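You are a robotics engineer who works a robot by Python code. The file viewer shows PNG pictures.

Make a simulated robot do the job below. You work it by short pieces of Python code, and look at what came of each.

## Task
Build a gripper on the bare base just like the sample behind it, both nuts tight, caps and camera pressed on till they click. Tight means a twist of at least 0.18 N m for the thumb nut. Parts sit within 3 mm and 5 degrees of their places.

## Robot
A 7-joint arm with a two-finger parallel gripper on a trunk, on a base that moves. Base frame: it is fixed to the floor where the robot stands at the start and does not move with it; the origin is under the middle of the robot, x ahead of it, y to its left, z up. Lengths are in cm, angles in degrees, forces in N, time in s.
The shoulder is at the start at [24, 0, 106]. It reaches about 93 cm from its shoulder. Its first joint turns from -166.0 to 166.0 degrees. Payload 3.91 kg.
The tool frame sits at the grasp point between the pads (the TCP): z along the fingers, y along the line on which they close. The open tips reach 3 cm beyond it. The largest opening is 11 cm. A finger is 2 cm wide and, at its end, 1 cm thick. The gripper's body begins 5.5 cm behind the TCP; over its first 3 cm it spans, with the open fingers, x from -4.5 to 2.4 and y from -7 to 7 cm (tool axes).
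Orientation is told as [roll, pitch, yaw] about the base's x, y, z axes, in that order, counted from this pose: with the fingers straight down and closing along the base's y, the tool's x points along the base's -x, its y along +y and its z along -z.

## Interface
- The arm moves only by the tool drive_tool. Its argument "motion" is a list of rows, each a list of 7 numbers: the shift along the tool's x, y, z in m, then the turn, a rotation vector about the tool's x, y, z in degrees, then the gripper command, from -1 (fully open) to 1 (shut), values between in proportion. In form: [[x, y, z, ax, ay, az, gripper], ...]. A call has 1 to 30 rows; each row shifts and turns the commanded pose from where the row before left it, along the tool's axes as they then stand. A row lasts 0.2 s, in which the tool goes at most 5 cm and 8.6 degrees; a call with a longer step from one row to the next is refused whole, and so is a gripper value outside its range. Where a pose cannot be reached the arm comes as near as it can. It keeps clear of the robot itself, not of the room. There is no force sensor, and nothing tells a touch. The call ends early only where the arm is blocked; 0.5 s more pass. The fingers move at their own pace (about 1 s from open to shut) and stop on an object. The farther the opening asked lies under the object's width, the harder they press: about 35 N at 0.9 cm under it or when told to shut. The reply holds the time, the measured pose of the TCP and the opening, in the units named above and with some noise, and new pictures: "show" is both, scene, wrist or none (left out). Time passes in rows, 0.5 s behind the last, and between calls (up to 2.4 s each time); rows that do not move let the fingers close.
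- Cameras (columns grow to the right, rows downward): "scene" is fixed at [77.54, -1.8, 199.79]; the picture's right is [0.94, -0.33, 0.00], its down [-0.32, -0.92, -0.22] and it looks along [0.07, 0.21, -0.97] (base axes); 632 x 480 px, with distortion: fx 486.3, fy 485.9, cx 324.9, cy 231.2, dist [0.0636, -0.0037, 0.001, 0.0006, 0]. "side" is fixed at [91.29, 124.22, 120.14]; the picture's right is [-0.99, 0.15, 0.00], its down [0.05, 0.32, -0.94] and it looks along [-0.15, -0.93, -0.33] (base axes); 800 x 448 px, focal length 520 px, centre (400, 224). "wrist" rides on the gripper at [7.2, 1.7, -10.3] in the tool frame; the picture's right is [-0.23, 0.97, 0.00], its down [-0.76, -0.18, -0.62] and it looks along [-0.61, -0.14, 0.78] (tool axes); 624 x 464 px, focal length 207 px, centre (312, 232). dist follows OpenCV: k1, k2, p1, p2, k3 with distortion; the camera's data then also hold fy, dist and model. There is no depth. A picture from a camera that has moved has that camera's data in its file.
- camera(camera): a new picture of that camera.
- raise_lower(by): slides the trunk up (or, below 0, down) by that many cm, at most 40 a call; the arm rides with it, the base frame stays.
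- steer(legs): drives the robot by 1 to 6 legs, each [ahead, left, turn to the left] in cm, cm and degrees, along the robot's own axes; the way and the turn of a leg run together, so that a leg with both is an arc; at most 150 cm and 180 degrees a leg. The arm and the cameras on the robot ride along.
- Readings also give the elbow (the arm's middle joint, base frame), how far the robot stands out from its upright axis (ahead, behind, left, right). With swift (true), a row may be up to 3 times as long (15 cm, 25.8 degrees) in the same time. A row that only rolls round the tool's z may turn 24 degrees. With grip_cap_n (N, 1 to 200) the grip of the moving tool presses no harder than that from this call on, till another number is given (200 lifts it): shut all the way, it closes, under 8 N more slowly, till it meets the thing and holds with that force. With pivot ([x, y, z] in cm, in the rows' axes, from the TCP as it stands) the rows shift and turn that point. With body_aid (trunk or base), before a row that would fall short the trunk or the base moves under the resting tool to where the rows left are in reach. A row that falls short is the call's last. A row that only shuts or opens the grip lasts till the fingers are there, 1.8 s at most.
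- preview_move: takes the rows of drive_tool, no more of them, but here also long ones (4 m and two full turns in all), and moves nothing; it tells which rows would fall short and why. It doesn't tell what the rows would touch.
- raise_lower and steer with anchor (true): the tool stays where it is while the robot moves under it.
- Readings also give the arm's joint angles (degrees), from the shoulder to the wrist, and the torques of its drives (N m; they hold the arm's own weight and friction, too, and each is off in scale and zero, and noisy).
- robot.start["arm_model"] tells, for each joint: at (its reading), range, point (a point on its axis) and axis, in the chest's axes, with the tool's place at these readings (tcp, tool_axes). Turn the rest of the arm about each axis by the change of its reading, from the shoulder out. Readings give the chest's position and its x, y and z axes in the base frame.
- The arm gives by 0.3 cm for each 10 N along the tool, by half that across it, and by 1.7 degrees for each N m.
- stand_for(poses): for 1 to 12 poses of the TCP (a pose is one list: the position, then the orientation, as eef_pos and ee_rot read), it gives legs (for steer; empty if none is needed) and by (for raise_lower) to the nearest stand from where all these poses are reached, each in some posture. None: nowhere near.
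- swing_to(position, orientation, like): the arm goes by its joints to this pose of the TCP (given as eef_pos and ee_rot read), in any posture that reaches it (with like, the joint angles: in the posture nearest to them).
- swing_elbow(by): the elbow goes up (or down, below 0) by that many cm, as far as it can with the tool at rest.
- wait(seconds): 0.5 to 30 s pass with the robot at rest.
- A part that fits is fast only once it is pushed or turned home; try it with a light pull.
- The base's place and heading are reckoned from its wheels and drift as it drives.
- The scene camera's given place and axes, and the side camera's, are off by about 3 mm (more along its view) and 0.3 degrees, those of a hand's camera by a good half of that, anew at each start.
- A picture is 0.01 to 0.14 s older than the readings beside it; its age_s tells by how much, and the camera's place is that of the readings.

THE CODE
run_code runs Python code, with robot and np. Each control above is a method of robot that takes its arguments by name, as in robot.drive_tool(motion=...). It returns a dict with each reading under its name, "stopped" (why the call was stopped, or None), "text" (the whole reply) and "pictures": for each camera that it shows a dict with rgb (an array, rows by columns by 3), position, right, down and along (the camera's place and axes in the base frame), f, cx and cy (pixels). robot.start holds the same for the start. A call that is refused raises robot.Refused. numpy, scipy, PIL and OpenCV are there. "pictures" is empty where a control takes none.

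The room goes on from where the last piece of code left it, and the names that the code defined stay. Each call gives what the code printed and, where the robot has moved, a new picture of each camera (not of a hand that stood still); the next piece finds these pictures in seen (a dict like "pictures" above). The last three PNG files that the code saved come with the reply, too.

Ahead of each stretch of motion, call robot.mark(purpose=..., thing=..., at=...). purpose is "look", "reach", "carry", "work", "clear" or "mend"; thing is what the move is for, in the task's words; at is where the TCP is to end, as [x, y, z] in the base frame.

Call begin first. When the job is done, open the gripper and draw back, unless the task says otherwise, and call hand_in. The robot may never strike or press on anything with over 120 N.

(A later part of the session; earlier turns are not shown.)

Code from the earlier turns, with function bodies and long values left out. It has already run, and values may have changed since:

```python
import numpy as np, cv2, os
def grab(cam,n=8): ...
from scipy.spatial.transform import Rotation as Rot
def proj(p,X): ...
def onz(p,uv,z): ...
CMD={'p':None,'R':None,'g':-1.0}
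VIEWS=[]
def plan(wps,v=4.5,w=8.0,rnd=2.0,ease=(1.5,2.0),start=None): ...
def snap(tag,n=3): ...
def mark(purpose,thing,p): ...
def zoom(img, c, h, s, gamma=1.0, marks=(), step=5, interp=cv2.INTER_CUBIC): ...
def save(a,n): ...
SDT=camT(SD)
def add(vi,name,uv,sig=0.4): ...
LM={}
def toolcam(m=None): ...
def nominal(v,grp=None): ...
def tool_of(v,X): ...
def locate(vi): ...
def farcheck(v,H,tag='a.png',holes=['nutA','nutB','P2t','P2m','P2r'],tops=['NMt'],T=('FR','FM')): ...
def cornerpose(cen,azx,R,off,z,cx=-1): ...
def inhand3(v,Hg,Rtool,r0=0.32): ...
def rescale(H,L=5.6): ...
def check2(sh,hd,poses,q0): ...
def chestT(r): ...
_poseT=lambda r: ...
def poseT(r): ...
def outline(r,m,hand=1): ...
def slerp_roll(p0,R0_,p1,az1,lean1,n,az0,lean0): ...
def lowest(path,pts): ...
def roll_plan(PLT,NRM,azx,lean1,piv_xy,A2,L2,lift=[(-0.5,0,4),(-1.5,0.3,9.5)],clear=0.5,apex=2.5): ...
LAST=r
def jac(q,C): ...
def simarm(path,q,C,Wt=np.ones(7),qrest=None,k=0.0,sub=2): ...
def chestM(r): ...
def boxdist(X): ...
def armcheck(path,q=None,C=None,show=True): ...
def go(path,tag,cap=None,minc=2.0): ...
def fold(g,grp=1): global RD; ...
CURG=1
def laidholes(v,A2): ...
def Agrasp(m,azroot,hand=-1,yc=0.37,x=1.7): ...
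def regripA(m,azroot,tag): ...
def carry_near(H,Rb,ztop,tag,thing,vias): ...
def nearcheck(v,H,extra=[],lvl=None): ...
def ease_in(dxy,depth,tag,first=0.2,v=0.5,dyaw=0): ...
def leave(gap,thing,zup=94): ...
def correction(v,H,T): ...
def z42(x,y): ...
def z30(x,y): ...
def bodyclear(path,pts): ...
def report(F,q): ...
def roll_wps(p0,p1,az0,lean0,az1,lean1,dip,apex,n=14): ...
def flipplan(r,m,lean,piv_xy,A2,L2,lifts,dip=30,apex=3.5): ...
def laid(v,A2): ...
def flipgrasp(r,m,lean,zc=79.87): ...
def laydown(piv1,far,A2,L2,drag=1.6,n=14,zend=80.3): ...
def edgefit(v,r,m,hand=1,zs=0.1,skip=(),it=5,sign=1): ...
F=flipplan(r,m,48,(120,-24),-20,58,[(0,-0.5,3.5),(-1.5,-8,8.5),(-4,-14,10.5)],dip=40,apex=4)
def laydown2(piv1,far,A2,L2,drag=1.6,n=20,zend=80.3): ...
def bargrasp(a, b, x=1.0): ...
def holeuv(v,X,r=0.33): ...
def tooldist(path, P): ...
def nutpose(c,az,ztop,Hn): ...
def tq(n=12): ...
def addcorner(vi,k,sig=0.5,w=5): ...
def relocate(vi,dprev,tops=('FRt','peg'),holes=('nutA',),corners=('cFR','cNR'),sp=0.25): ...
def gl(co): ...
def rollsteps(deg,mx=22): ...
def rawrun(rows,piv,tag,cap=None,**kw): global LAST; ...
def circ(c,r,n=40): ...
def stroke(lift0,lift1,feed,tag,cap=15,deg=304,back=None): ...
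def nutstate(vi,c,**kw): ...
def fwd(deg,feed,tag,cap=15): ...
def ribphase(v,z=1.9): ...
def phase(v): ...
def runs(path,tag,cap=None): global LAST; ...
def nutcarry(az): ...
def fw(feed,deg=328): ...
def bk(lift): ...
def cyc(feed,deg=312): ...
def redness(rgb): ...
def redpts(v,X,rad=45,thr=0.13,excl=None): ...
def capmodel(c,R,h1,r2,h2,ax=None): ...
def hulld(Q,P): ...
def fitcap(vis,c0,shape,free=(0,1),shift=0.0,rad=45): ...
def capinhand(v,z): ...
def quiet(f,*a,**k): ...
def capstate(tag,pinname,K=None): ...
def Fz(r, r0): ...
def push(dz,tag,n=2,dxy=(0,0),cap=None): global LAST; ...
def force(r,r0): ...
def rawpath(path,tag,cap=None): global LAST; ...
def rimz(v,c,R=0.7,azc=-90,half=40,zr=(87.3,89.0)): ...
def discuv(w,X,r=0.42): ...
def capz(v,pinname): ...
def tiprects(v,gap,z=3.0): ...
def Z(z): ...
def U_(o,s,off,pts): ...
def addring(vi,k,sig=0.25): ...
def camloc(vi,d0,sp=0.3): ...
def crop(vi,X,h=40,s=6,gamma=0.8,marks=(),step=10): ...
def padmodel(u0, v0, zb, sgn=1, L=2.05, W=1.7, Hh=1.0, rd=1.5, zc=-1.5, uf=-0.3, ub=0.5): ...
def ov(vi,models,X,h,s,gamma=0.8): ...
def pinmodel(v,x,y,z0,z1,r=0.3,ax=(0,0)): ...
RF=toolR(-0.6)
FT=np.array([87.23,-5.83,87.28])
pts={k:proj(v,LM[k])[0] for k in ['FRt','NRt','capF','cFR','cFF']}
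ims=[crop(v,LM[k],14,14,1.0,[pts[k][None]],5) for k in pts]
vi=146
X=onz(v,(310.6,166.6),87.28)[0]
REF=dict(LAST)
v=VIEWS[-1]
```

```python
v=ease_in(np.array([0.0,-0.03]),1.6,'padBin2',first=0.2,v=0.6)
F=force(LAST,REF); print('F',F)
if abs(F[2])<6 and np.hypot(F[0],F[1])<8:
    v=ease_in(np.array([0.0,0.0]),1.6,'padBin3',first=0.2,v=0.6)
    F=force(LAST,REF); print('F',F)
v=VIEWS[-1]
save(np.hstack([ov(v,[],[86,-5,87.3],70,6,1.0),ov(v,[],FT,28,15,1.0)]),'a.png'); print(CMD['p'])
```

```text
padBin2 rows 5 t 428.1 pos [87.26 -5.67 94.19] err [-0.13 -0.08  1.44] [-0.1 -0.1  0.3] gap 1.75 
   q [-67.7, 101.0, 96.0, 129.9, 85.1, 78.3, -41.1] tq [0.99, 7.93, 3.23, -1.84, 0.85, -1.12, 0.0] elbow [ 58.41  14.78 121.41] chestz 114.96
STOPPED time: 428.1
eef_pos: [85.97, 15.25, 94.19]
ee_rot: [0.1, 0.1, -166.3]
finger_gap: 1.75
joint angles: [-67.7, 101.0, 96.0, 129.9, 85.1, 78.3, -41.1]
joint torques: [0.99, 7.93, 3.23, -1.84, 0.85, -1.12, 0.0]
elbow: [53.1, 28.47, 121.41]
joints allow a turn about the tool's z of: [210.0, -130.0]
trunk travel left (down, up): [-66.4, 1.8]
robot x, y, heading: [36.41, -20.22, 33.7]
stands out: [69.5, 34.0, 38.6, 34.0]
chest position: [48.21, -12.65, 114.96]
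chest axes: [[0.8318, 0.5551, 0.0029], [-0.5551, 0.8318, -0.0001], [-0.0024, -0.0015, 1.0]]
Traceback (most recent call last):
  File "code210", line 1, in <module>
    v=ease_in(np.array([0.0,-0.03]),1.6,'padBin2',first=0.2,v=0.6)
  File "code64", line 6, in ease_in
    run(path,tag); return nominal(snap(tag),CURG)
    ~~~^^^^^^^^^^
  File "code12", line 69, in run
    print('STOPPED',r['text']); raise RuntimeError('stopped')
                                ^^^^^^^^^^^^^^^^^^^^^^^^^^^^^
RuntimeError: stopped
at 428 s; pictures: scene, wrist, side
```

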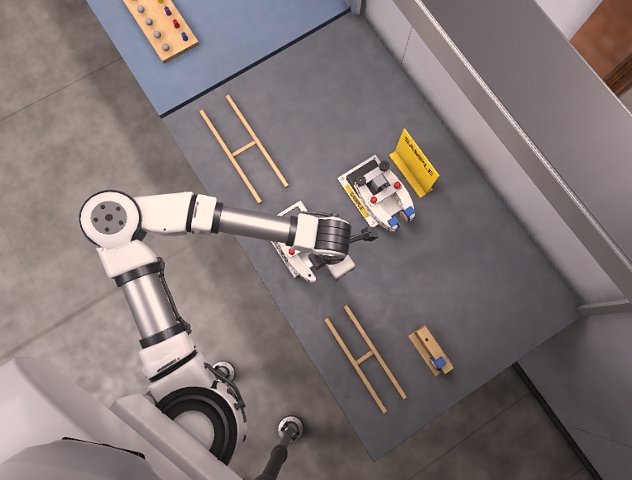

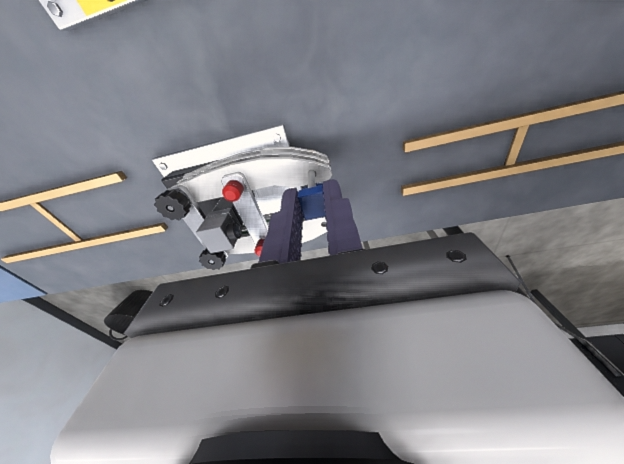

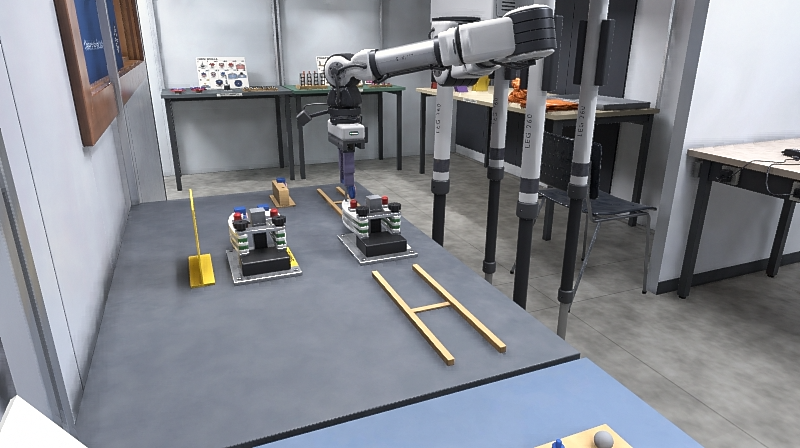

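```python
print('F',force(LAST,REF), CMD['p'], LAST['stopped'])
v=nominal(snap('padBstuck',6),CURG)
def zz(vi,c=(312,185),h=28,s=15,g=1.0): return zoom(VIEWS[vi]['rgb'],c,(h,h),s,g,(),10)
save(np.hstack([zz(147),zz(148)]),'a.png')
sd=grab('side',12)
save(zoom(sd['rgb'],(352,197),(28,28),15,0.8,(),10),'b.png')
```

```text
F [  5.36  -0.93 -36.01] [87.39 -5.59 92.75] None
view 148 padBstuck
at 428 s; pictures: a.png, b.png
```

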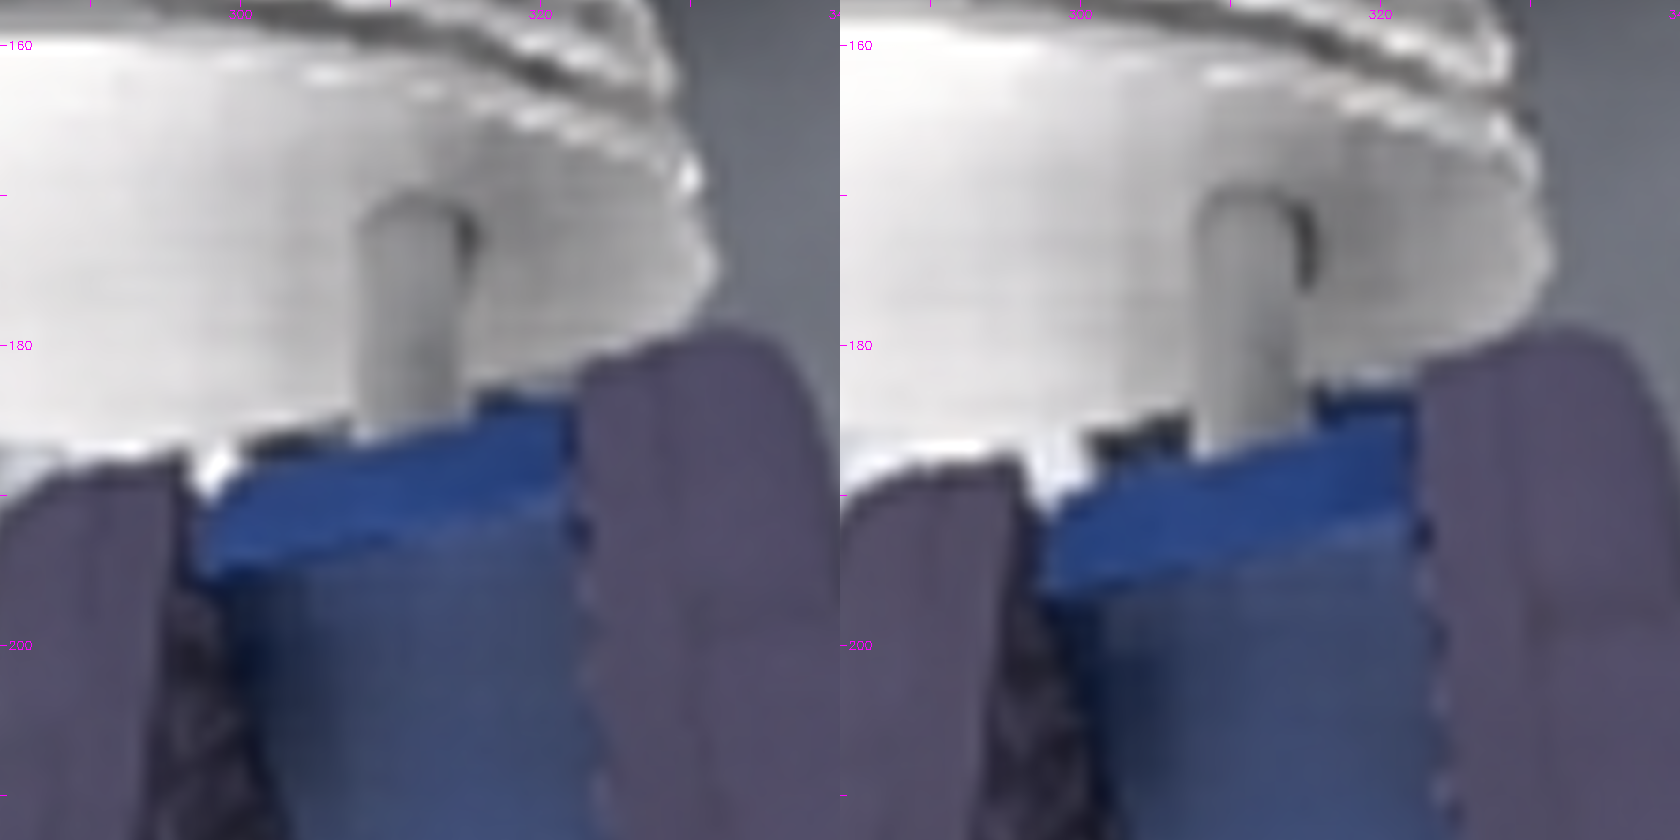

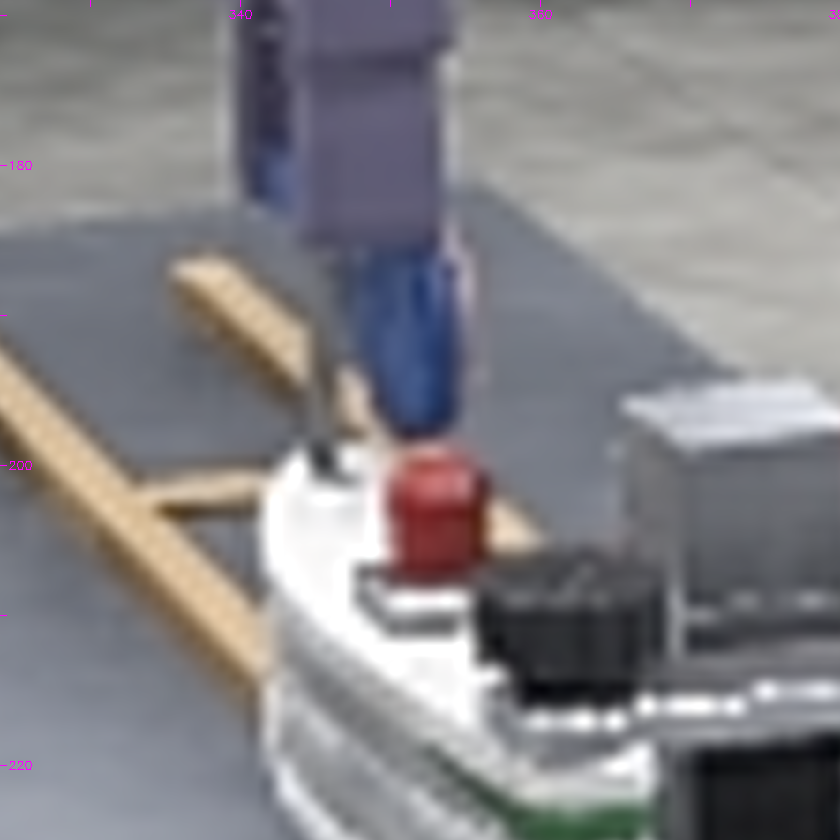

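```python
mark('mend','far pad',[87.30,-5.63,94.45])
p1=np.array([87.30,-5.63,94.45])
v=rawpath([(np.array([87.38,-5.59,93.7]),RF,1.0),(np.array([87.35,-5.61,94.45]),RF,1.0),(p1,RF,1.0)],'padBease')
print('F',force(LAST,REF))
save(np.hstack([zz(146,(312,178),21,20),zz(len(VIEWS)-1,(312,178),21,20)]),'a.png')
```

```text
padBease t 428.9 pos [87.14 -5.78 94.39] err [-0.16 -0.15 -0.06] gap 1.75 tq [-0.47, 13.06, -7.51, -1.62, 0.18, -0.09, -0.11] stopped None
view 149 padBease
F [-0.8  -0.6   0.37]
at 429 s; pictures: scene, wrist, side, a.png
```

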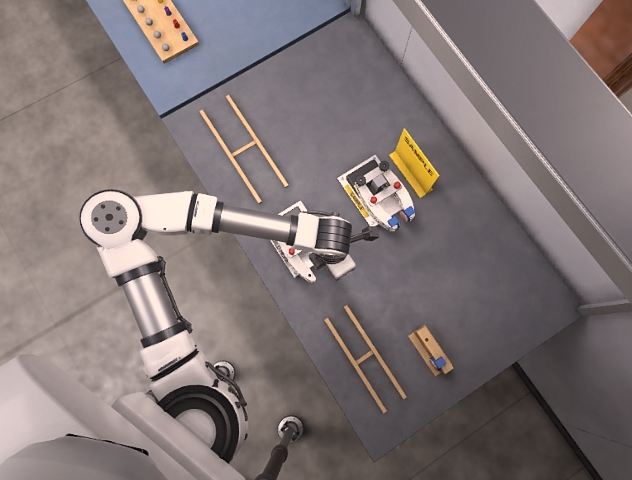

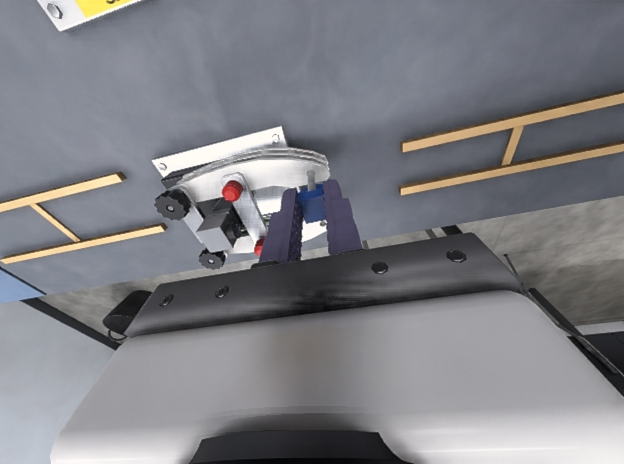

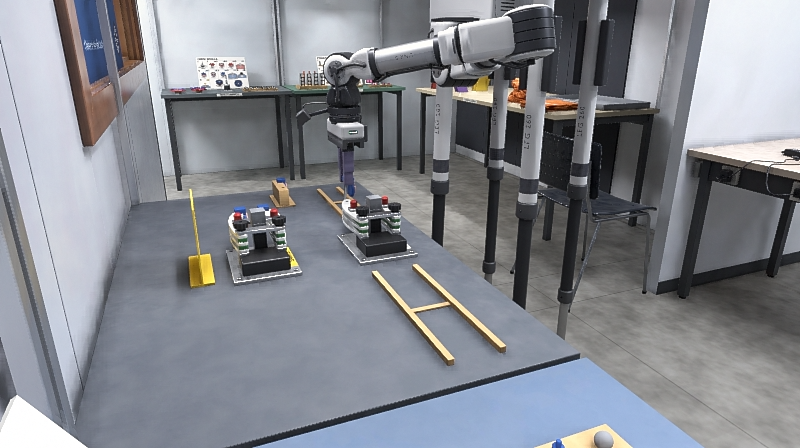

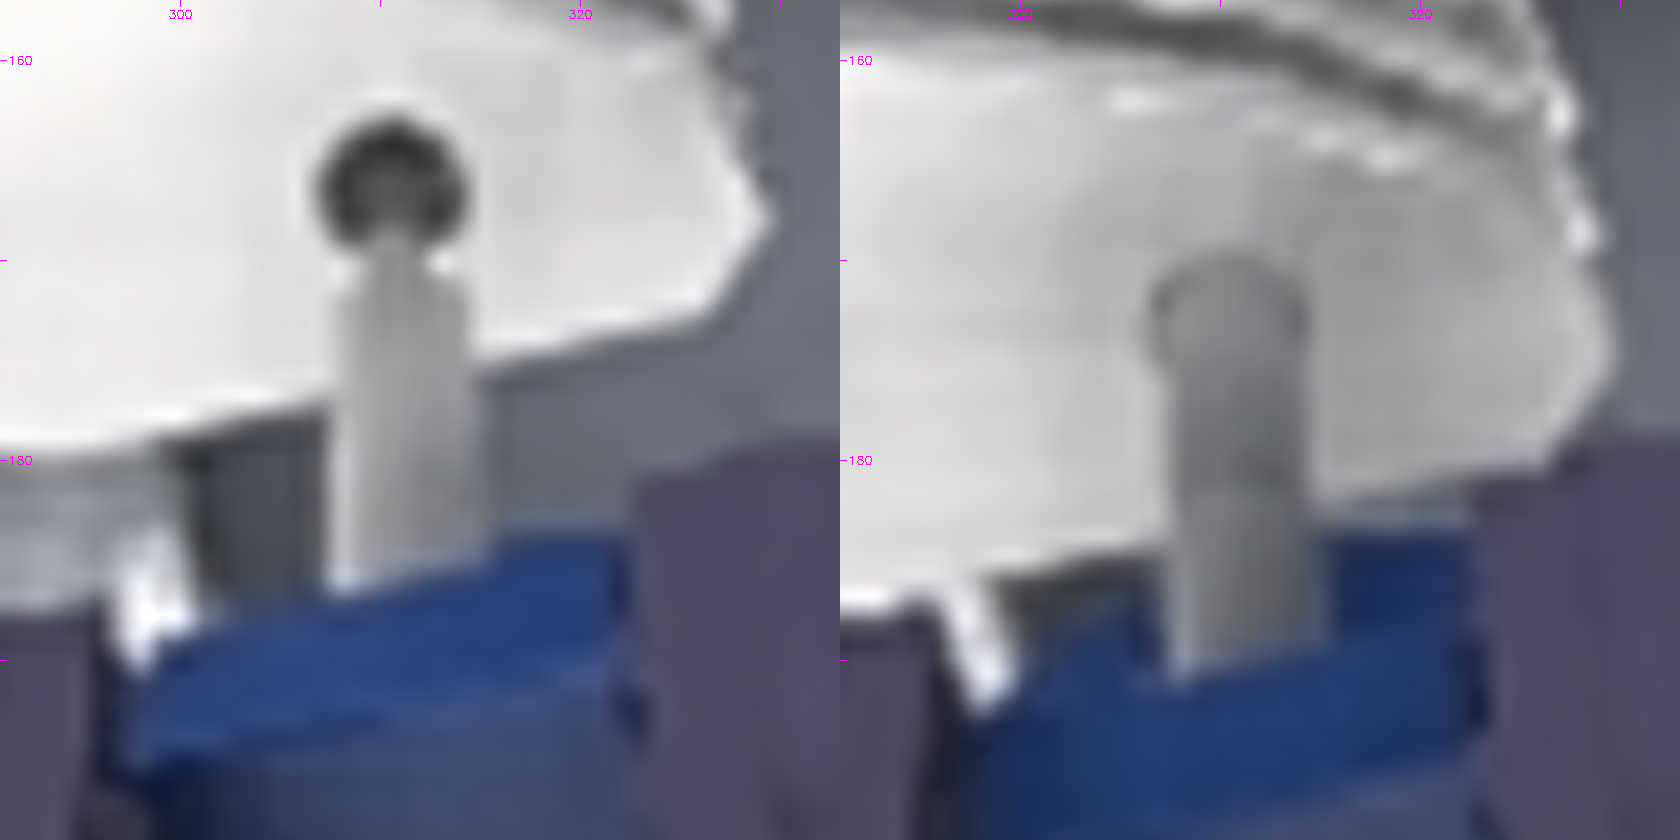

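```python
v=nominal(snap('padBease2',8),CURG); vi2=len(VIEWS)-1
save(np.hstack([zz(146,(312,196),32,13,0.7),zz(vi2,(312,196),32,13,0.7)]),'a.png')
sd2=grab('side',12)
save(np.hstack([zoom(sd['rgb'],(350,190),(20,20),20,0.8,(),10),zoom(sd2['rgb'],(350,190),(20,20),20,0.8,(),10)]),'b.png')
```

```text
view 150 padBease2
at 429 s; pictures: a.png, b.png
```

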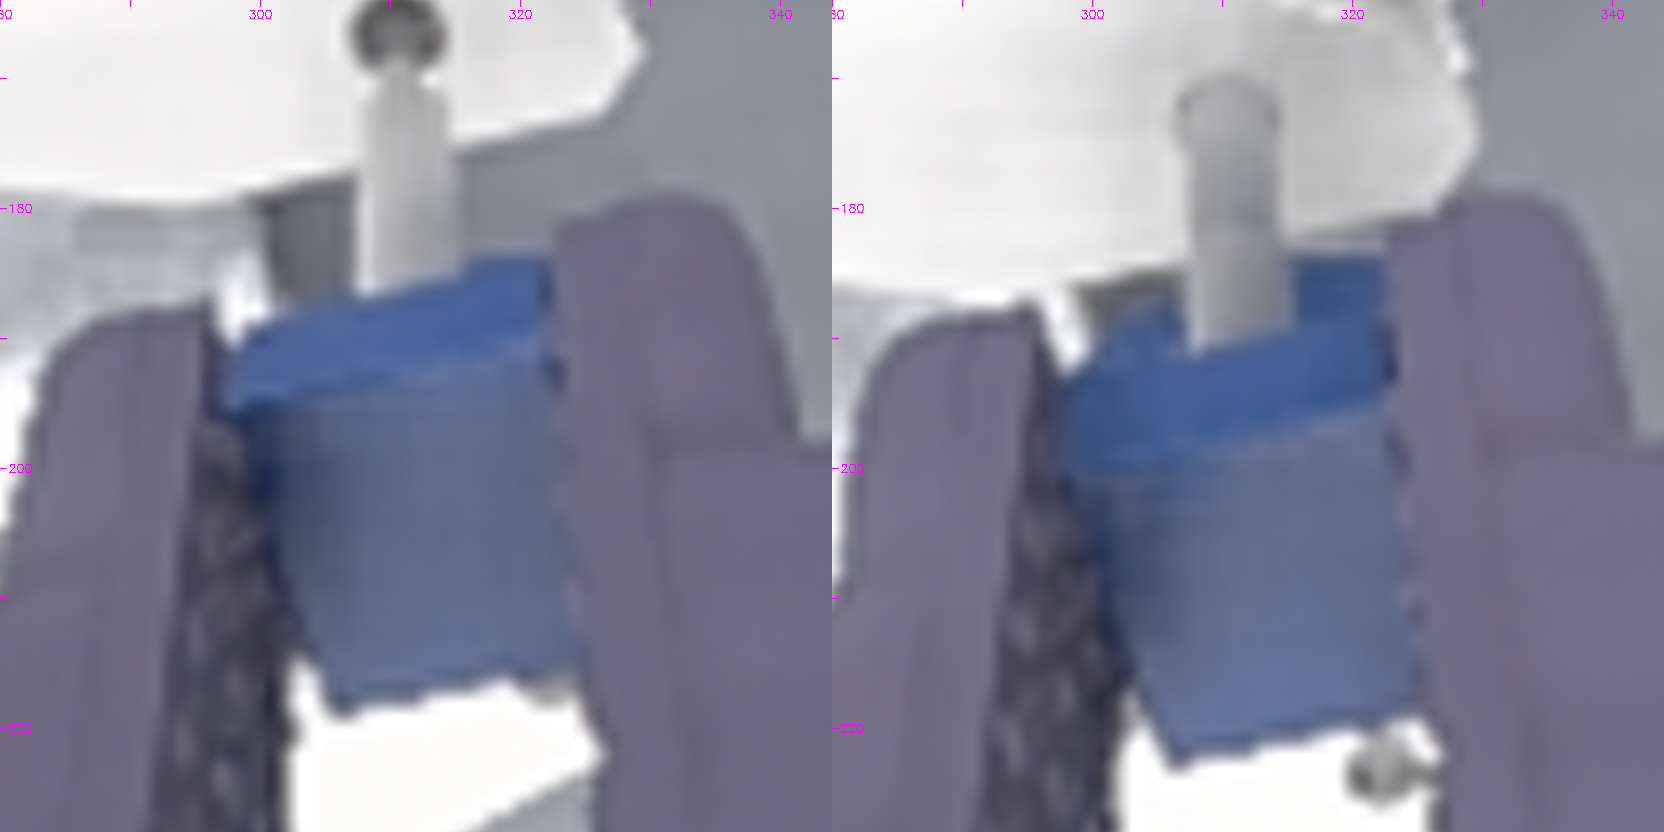

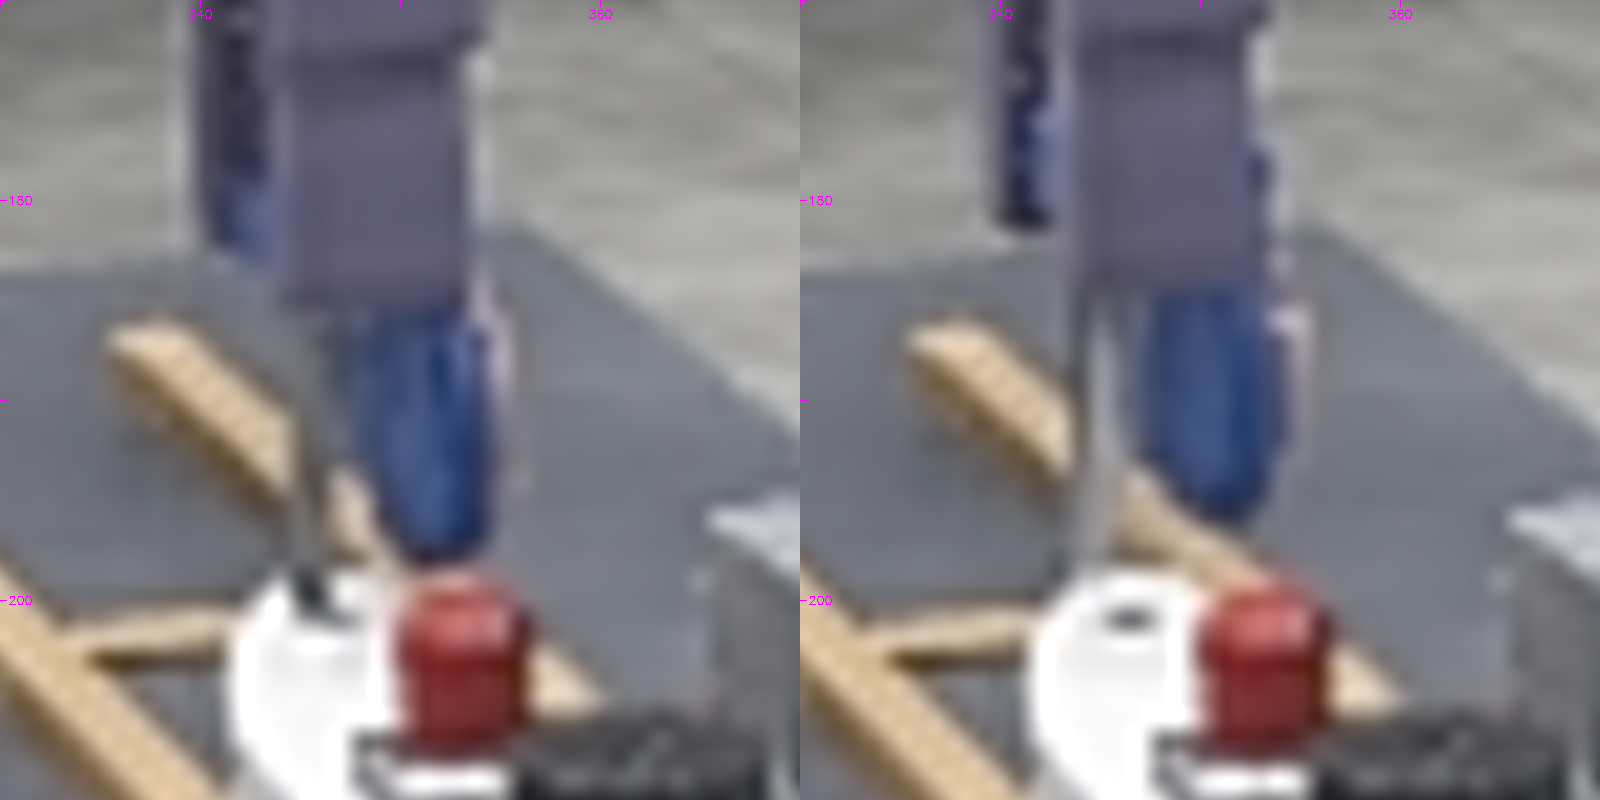

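```python
from scipy.ndimage import map_coordinates, gaussian_filter1d
def prof(vi,p0,p1,n=200,wid=2.0,ch=None):
    im=VIEWS[vi]['rgb'].astype(float) if isinstance(vi,int) else vi.astype(float)
    p0=np.array(p0,float);p1=np.array(p1,float); t=np.linspace(0,1,n)
    out=0
    for o in np.linspace(-wid,wid,9):
        P=p0+(p1-p0)*t[:,None]+np.array([o,-0.2*o])
        out=out+np.stack([map_coordinates(im[...,k],[P[:,1],P[:,0]],order=3) for k in range(3)],1)
    return p0[1]+(p1[1]-p0[1])*t,out/9
def edges(vi,col,y0,y1,wid=2.0,thr=3):
    y,pp=prof(vi,(col,y0),(col,y1),int((y1-y0)*10),wid)
    g=np.linalg.norm(np.gradient(gaussian_filter1d(pp,3,axis=0),y,axis=0),axis=1)
    return [(round(y[i],2),round(g[i],1)) for i in range(1,len(y)-1) if g[i]>g[i-1] and g[i]>=g[i+1] and g[i]>thr]
for vi in [144,145,146,147,148,149,150]:
    print(vi,'c311',edges(vi,311,182,228),'\n    c319',edges(vi,319,179,198,1.0))
tc=toolcam(); print(tc)
```

```text
144 c311 [(np.float64(182.6), np.float64(10.4)), (np.float64(186.01), np.float64(25.2)), (np.float64(187.61), np.float64(13.0)), (np.float64(193.93), np.float64(5.4)), (np.float64(196.93), np.float64(4.3)), (np.float64(198.54), np.float64(5.9)), (np.float64(200.54), np.float64(3.4)), (np.float64(202.34), np.float64(3.1)), (np.float64(211.16), np.float64(3.1)), (np.float64(214.07), np.float64(5.9)), (np.float64(215.27), np.float64(6.7)), (np.float64(218.68), np.float64(15.4)), (np.float64(225.09), np.float64(3.5))] 
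    c319 [(np.float64(180.11), np.float64(16.5)), (np.float64(184.23), np.float64(21.3)), (np.float64(185.84), np.float64(12.7)), (np.float64(190.56), np.float64(35.9))]
145 c311 [(np.float64(183.1), np.float64(5.2)), (np.float64(186.11), np.float64(49.3)), (np.float64(191.82), np.float64(18.7)), (np.float64(193.73), np.float64(8.4)), (np.float64(196.93), np.float64(3.1)), (np.float64(198.34), np.float64(6.5)), (np.float64(200.34), np.float64(3.7)), (np.float64(202.44), np.float64(4.0)), (np.float64(205.05), np.float64(5.1)), (np.float64(209.96), np.float64(3.8)), (np.float64(212.87), np.float64(4.9)), (np.float64(215.07), np.float64(6.6)), (np.float64(217.38), np.float64(6.4)), (np.float64(218.68), np.float64(24.1)), (np.float64(220.28), np.float64(5.2)), (np.float64(227.3), np.float64(3.8))] 
    c319 [(np.float64(179.4), np.float64(9.8)), (np.float64(182.12), np.float64(14.7)), (np.float64(183.52), np.float64(62.7)), (np.float64(185.03), np.float64(14.0)), (np.float64(186.54), np.float64(6.4)), (np.float64(189.15), np.float64(8.5)), (np.float64(190.66), np.float64(27.3))]
146 c311 [(np.float64(184.51), np.float64(9.6)), (np.float64(186.11), np.float64(80.9)), (np.float64(191.22), np.float64(7.3)), (np.float64(192.92), np.float64(8.1)), (np.float64(195.53), np.float64(5.0)), (np.float64(197.93), np.float64(3.2)), (np.float64(213.57), np.float64(3.8)), (np.float64(215.07), np.float64(5.9)), (np.float64(216.27), np.float64(14.0)), (np.float64(218.28), np.float64(194.6)), (np.float64(219.98), np.float64(12.8))] 
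    c319 [(np.float64(182.22), np.float64(13.3)), (np.float64(183.52), np.float64(54.4)), (np.float64(188.05), np.float64(3.5)), (np.float64(189.66), np.float64(16.8)), (np.float64(191.77), np.float64(9.4)), (np.float64(195.49), np.float64(3.1))]
147 c311 [(np.float64(182.9), np.float64(4.2)), (np.float64(186.01), np.float64(68.7)), (np.float64(187.81), np.float64(11.3)), (np.float64(191.12), np.float64(7.7)), (np.float64(192.42), np.float64(10.1)), (np.float64(195.43), np.float64(4.0)), (np.float64(197.93), np.float64(3.5)), (np.float64(213.47), np.float64(3.3)), (np.float64(215.17), np.float64(7.5)), (np.float64(216.68), np.float64(14.6)), (np.float64(218.68), np.float64(176.7)), (np.float64(220.58), np.float64(6.7))] 
    c319 [(np.float64(179.9), np.float64(11.1)), (np.float64(183.32), np.float64(72.7)), (np.float64(184.83), np.float64(20.2)), (np.float64(186.54), np.float64(3.5)), (np.float64(189.76), np.float64(18.3)), (np.float64(191.67), np.float64(10.8)), (np.float64(193.48), np.float64(5.2))]
148 c311 [(np.float64(184.31), np.float64(4.6)), (np.float64(187.01), np.float64(66.6)), (np.float64(188.71), np.float64(10.1)), (np.float64(193.73), np.float64(9.5)), (np.float64(194.33), np.float64(9.5)), (np.float64(195.43), np.float64(7.4)), (np.float64(198.44), np.float64(4.7)), (np.float64(213.87), np.float64(4.3)), (np.float64(215.37), np.float64(4.7)), (np.float64(217.08), np.float64(15.9)), (np.float64(219.08), np.float64(193.3)), (np.float64(220.78), np.float64(14.1))] 
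    c319 [(np.float64(179.5), np.float64(4.7)), (np.float64(181.21), np.float64(14.2)), (np.float64(182.82), np.float64(103.2)), (np.float64(184.73), np.float64(36.4)), (np.float64(186.14), np.float64(7.1)), (np.float64(191.47), np.float64(28.0)), (np.float64(193.38), np.float64(17.6)), (np.float64(195.39), np.float64(4.2))]
149 c311 [(np.float64(183.1), np.float64(4.4)), (np.float64(185.51), np.float64(4.6)), (np.float64(190.32), np.float64(44.5)), (np.float64(197.73), np.float64(13.4)), (np.float64(199.44), np.float64(7.1)), (np.float64(204.85), np.float64(3.1)), (np.float64(219.08), np.float64(4.1)), (np.float64(220.28), np.float64(18.1)), (np.float64(222.29), np.float64(195.6)), (np.float64(223.99), np.float64(12.8))] 
    c319 [(np.float64(179.5), np.float64(5.6)), (np.float64(181.31), np.float64(66.9)), (np.float64(183.62), np.float64(76.2)), (np.float64(188.35), np.float64(11.0)), (np.float64(193.17), np.float64(5.0)), (np.float64(195.69), np.float64(27.2)), (np.float64(197.5), np.float64(12.3))]
150 c311 [(np.float64(183.2), np.float64(4.8)), (np.float64(185.01), np.float64(4.4)), (np.float64(190.32), np.float64(46.5)), (np.float64(197.73), np.float64(14.5)), (np.float64(199.44), np.float64(7.6)), (np.float64(219.08), np.float64(4.9)), (np.float64(220.28), np.float64(19.2)), (np.float64(222.29), np.float64(196.6)), (np.float64(223.89), np.float64(14.5)), (np.float64(224.89), np.float64(3.1))] 
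    c319 [(np.float64(179.5), np.float64(6.8)), (np.float64(181.31), np.float64(72.0)), (np.float64(183.62), np.float64(81.0)), (np.float64(188.35), np.float64(12.5)), (np.float64(192.87), np.float64(4.2)), (np.float64(195.69), np.float64(29.4)), (np.float64(197.5), np.float64(13.2))]
{'position': array([  7.19,   1.67, -10.46]), 'right': array([-0.23,  0.97, -0.  ]), 'down': array([-0.76, -0.18, -0.62]), 'along': array([-0.61, -0.14,  0.78]), 'f': 207.1, 'cx': 312.0, 'cy': 232.0}
at 429 s; pictures: none, as the robot has not moved
```

```python
from scipy.optimize import least_squares
def rowat(P,col):
    uv=proj(tc,P); o=np.argsort(uv[:,0]); return np.interp(col,uv[o,0],uv[o,1])
def T2(P,q,c0=(0,2.7)):
    dx,dz,th=q; th=np.radians(th); P=np.array(P,float).reshape(-1,3).copy()
    x=P[:,0]-c0[0]; z=P[:,2]-c0[1]
    P[:,0]=c0[0]+dx+x*np.cos(th)+z*np.sin(th); P[:,2]=c0[1]+dz-x*np.sin(th)+z*np.cos(th); return P
def line(x,z): return np.array([[x,y,z] for y in np.linspace(-1.5,1.5,13)])
def meas(g,q):
    xb,zb,zt,xf,xd,zc,rd=g
    t=np.linspace(-1.0,1.0,60)
    disc=np.c_[xd+0*t,-0.03+rd*np.sin(t),zc+rd*np.cos(t)]
    return np.array([rowat(T2(line(xb,zb),q),311),rowat(T2(line(xb,zt),q),319),rowat(T2(line(xf,zt),q),311),rowat(T2(disc,q),319)])
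m0=np.array([186.1,190.65,218.4,183.5])
for zb0 in [3.1,3.2,3.3]:
    g0=np.array([0.67,zb0,zb0-1,-1.38,-0.88,zb0+1.6,1.65]); sg=np.array([.3,.01,.1,.3,.3,.15,.05])
    s=least_squares(lambda g:np.r_[(meas(g,(0,0,0))-m0)/0.15,(g-g0)/sg],g0); g=s.x
    print('geom',g,meas(g,(0,0,0))-m0)
    for nm,m in [('stuck',[187.0,191.5,219.1,182.8]),('now',[190.3,195.7,222.3,183.6])]:
        s=least_squares(lambda q:(meas(g,q)-m)/0.15,[0,0,0]); print('  ',nm,s.x,s.fun*0.15,'sd',np.sqrt(np.diag(np.linalg.inv(s.jac.T@s.jac))))
print(type(SDT),SDT.keys() if isinstance(SDT,dict) else None)
for P in [FT,LM['capF'],[87.93,6.64,89.25],[87.15,-5.85,94.3-3]]: print(P,proj(SDT,P))
```

```text
geom [ 0.73  3.1   2.16 -1.35 -0.72  4.72  1.65] [-0.02  0.02  0.    0.  ]
   stuck [-0.01 -0.09  1.58] [-0.27  0.25 -0.06  0.08] sd [0.04 0.08 0.21]
   now [-0.13 -0.35  4.14] [-0.24  0.22 -0.05  0.08] sd [0.04 0.08 0.21]
geom [ 0.68  3.2   2.25 -1.41 -0.76  4.81  1.65] [-0.02  0.02 -0.    0.  ]
   stuck [-0.01 -0.09  1.59] [-0.27  0.25 -0.06  0.09] sd [0.04 0.08 0.21]
   now [-0.13 -0.36  4.17] [-0.24  0.22 -0.05  0.08] sd [0.04 0.08 0.21]
geom [ 0.64  3.3   2.34 -1.48 -0.81  4.91  1.65] [-0.02  0.02 -0.    0.  ]
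   stuck [-0.01 -0.1   1.59] [-0.28  0.25 -0.06  0.09] sd [0.04 0.08 0.21]
   now [-0.14 -0.37  4.19] [-0.25  0.22 -0.05  0.08] sd [0.04 0.08 0.21]
<class 'dict'> dict_keys(['position', 'right', 'down', 'along', 'f', 'cx', 'cy', 'age_s', 'rgb', 'fl', 'std', 'r', 'd'])
[87.23 -5.83 87.28] [[346.2  200.09]]
[87.9   1.   89.25] [[352.83 200.17]]
[87.93, 6.64, 89.25] [[361.72 207.94]]
[87.15, -5.85, 91.3] [[345.95 182.14]]
at 429 s; pictures: none, as the robot has not moved
```

```python
def enh(img,c,h,s,lo,hi,marks=(),step=5):
    a=np.clip((img.astype(float)-lo)/(hi-lo),0,1)*255
    return zoom(a.astype(np.uint8),c,(h,h),s,1.0,marks,step)
v=nominal(snap('padBease3',24),CURG); vi3=len(VIEWS)-1
save(np.hstack([enh(VIEWS[i]['rgb'],(311,174),14,20,90,210) for i in (147,148,vi3)]),'a.png')
sd3=grab('side',30)
save(np.hstack([enh(sd['rgb'],(347,194),12,34,40,255),enh(sd3['rgb'],(347,194),12,34,40,255)]),'b.png')
print(proj(SDT,FT+[1,0,0])-proj(SDT,FT),proj(SDT,FT+[0,1,0])-proj(SDT,FT),proj(SDT,FT+[0,0,1])-proj(SDT,FT))
```

```text
view 151 padBease3
[[-4.41  0.51]] [[1.4  1.24]] [[-0.14 -4.41]]
at 429 s; pictures: a.png, b.png
```

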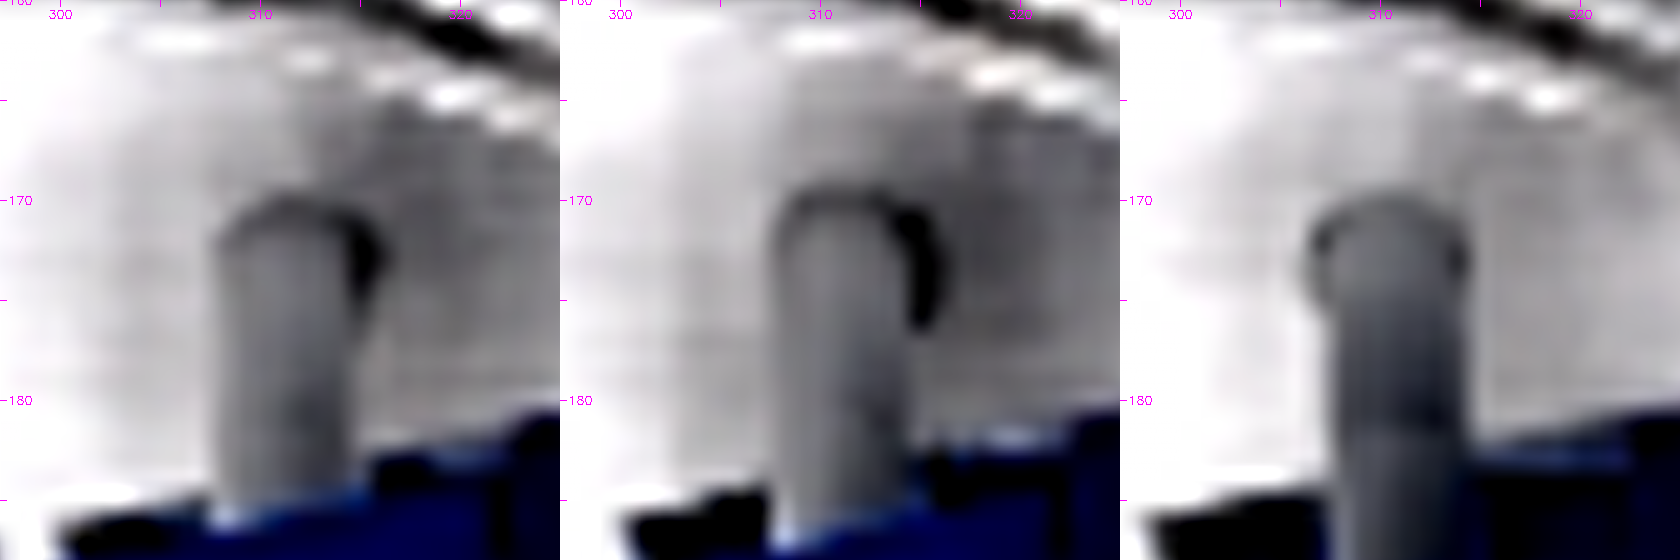

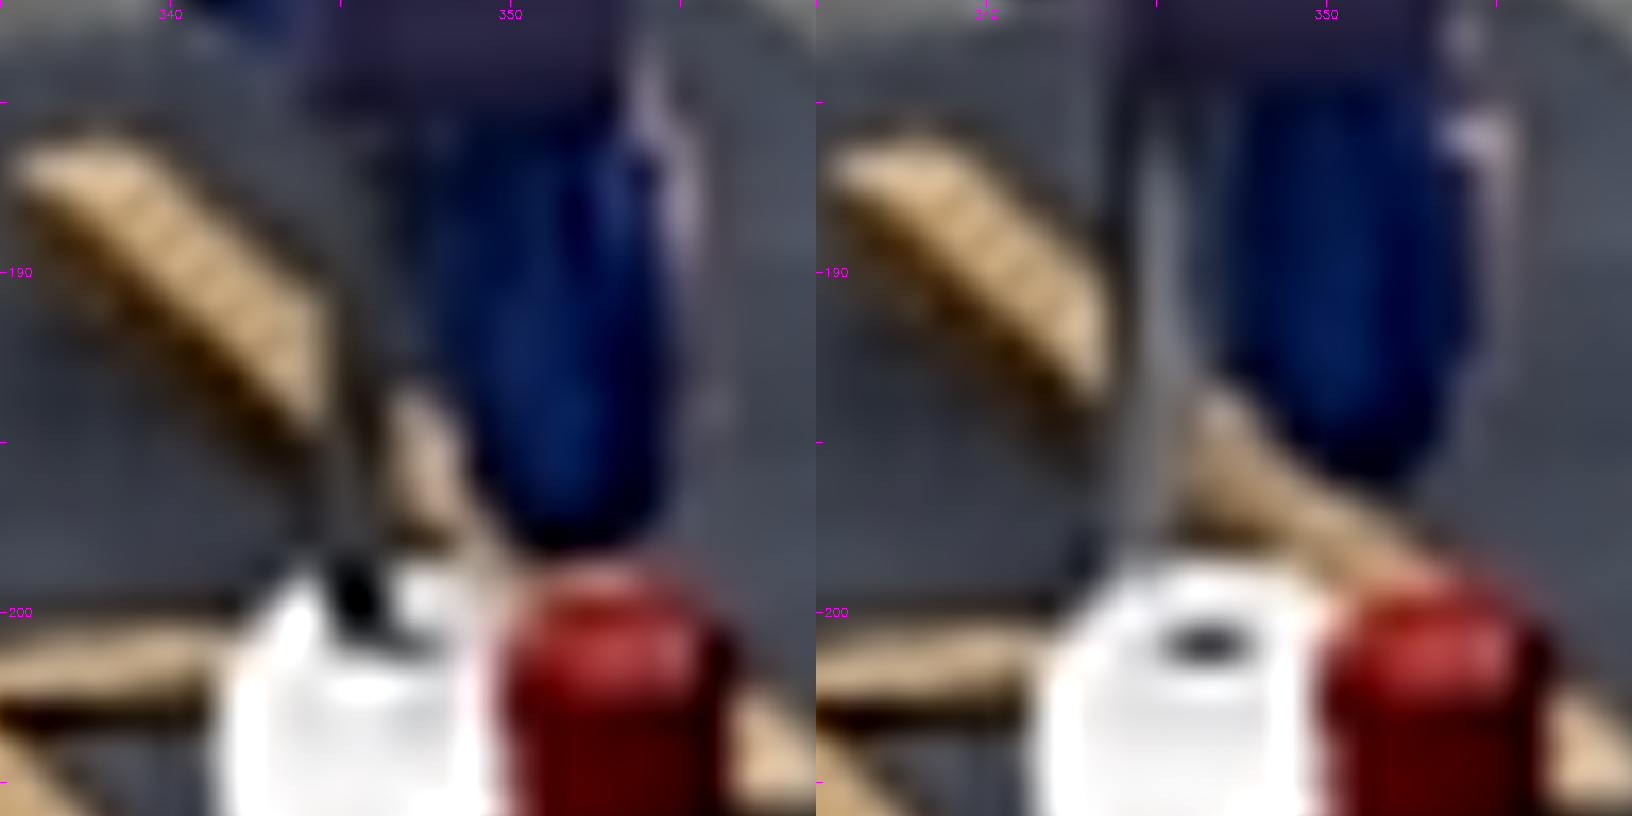

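```python
tipT=np.array([0.48,-0.05,6.55])
Rn=RF@Rot.from_euler('y',-4.2,degrees=True).as_matrix()
pin_dir=np.array([np.sin(np.radians(4.2)),0,np.cos(np.radians(4.2))])
print('pin dir before',RF@pin_dir,'after',Rn@pin_dir)
tipw=CMD['p']+RF@tipT
tgt=tipw+np.array([-0.42,0.15,-0.1])
p2=tgt-Rn@tipT; print(p2)
mark('mend','far pad',p2)
v=rawpath(plan([(p2,Rn,None)],v=0.5,w=2.5,ease=(1,1)),'padBupright')
v=nominal(snap('padBupright2',12),CURG); vi4=len(VIEWS)-1
sd4=grab('side',20)
save(np.hstack([enh(VIEWS[vi4]['rgb'],(311,174),14,29,60,230),enh(sd4['rgb'],(347,194),14,29,40,255)]),'a.png')
print(edges(vi4,311,182,228,thr=12),edges(vi4,319,179,198,1.0,thr=12))
```

```text
pin dir before [ 0.07 -0.   -1.  ] after [ 0.  0. -1.]
[87.36 -5.49 94.37]
padBupright t 429.8 pos [87.32 -5.62 94.33] err [-0.04 -0.13 -0.04] gap 1.75 tq [-0.14, 13.72, -7.12, -1.75, -0.02, 0.14, -0.04] stopped None
view 152 padBupright
view 153 padBupright2
[(np.float64(190.22), np.float64(65.9)), (np.float64(220.28), np.float64(17.2)), (np.float64(222.29), np.float64(195.3)), (np.float64(223.99), np.float64(13.5))] [(np.float64(182.12), np.float64(16.1)), (np.float64(183.52), np.float64(83.1)), (np.float64(188.25), np.float64(13.7)), (np.float64(195.49), np.float64(26.1)), (np.float64(197.4), np.float64(12.3))]
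at 430 s; pictures: scene, wrist, side, a.png
```

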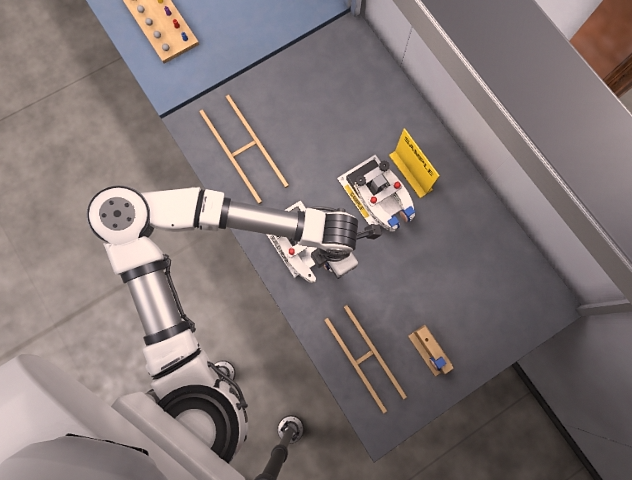

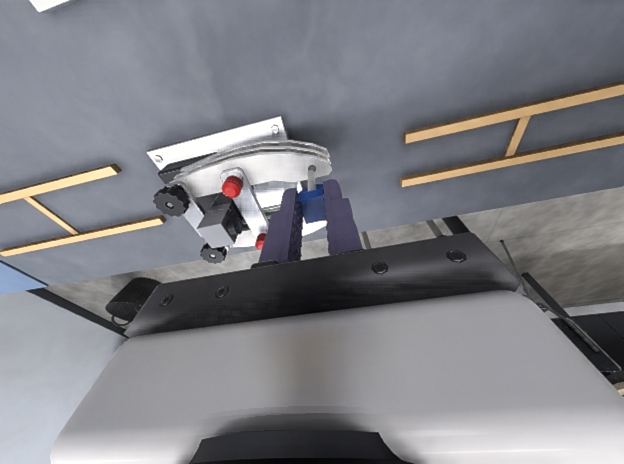

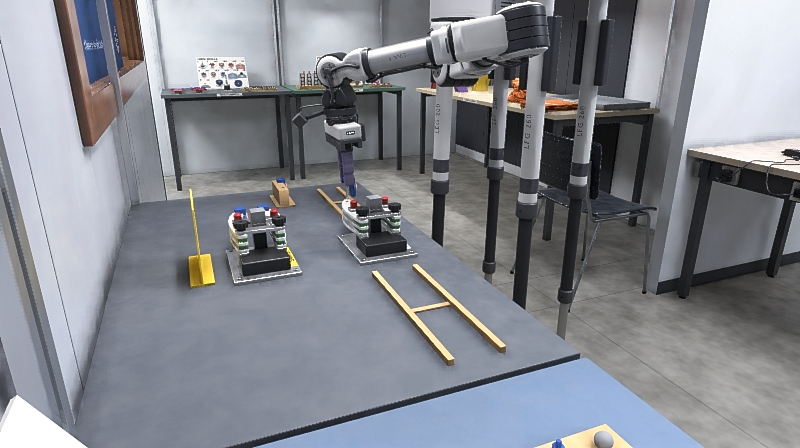

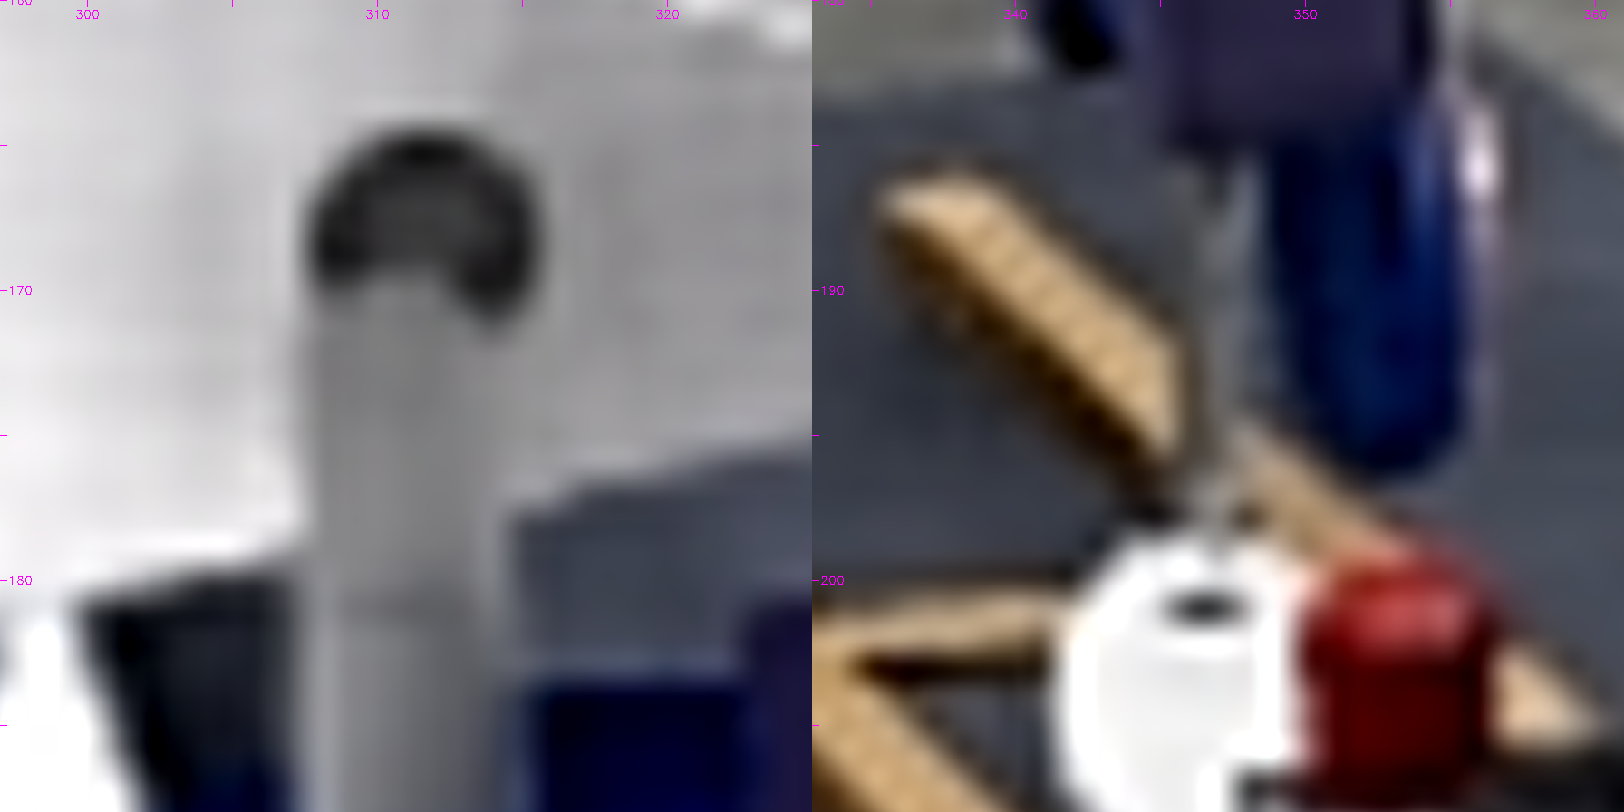

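```python
REF=dict(LAST)
mark('carry','far pad',[87.4,-5.56,90.6])
def step_in(dxy,depth,tag,first=0.1,v=0.45):
    p=CMD['p'].copy(); Rr=CMD['R']
    pa=p+np.r_[dxy,-first]; pb=p+np.r_[dxy,-depth]
    path=([(pa,Rr,1.0)] if np.any(dxy) else [])
    st=(pa,Rr,1.0) if np.any(dxy) else None
    path+=plan([(pb,Rr,None)],v=v,ease=(1,1),start=st)
    vv=rawpath(path,tag); F=force(LAST,REF); print('   F',F); return F
F=step_in(np.array([0.04,-0.07]),1.05,'padBin4')
sd4=grab('side',12)
save(np.hstack([enh(VIEWS[-1]['rgb'],(311,178),14,29,40,230),enh(sd4['rgb'],(347,194),14,29,40,255)]),'a.png')
```

```text
padBin4 t 431.1 pos [87.18 -5.59 93.16] err [-0.22 -0.04 -0.16] gap 1.75 tq [-0.2, 13.23, -7.09, -1.72, 0.2, 0.01, -0.06] stopped None
view 154 padBin4
   F [ 0.6 -0.2 -1.1]
at 431 s; pictures: scene, wrist, side, a.png
```

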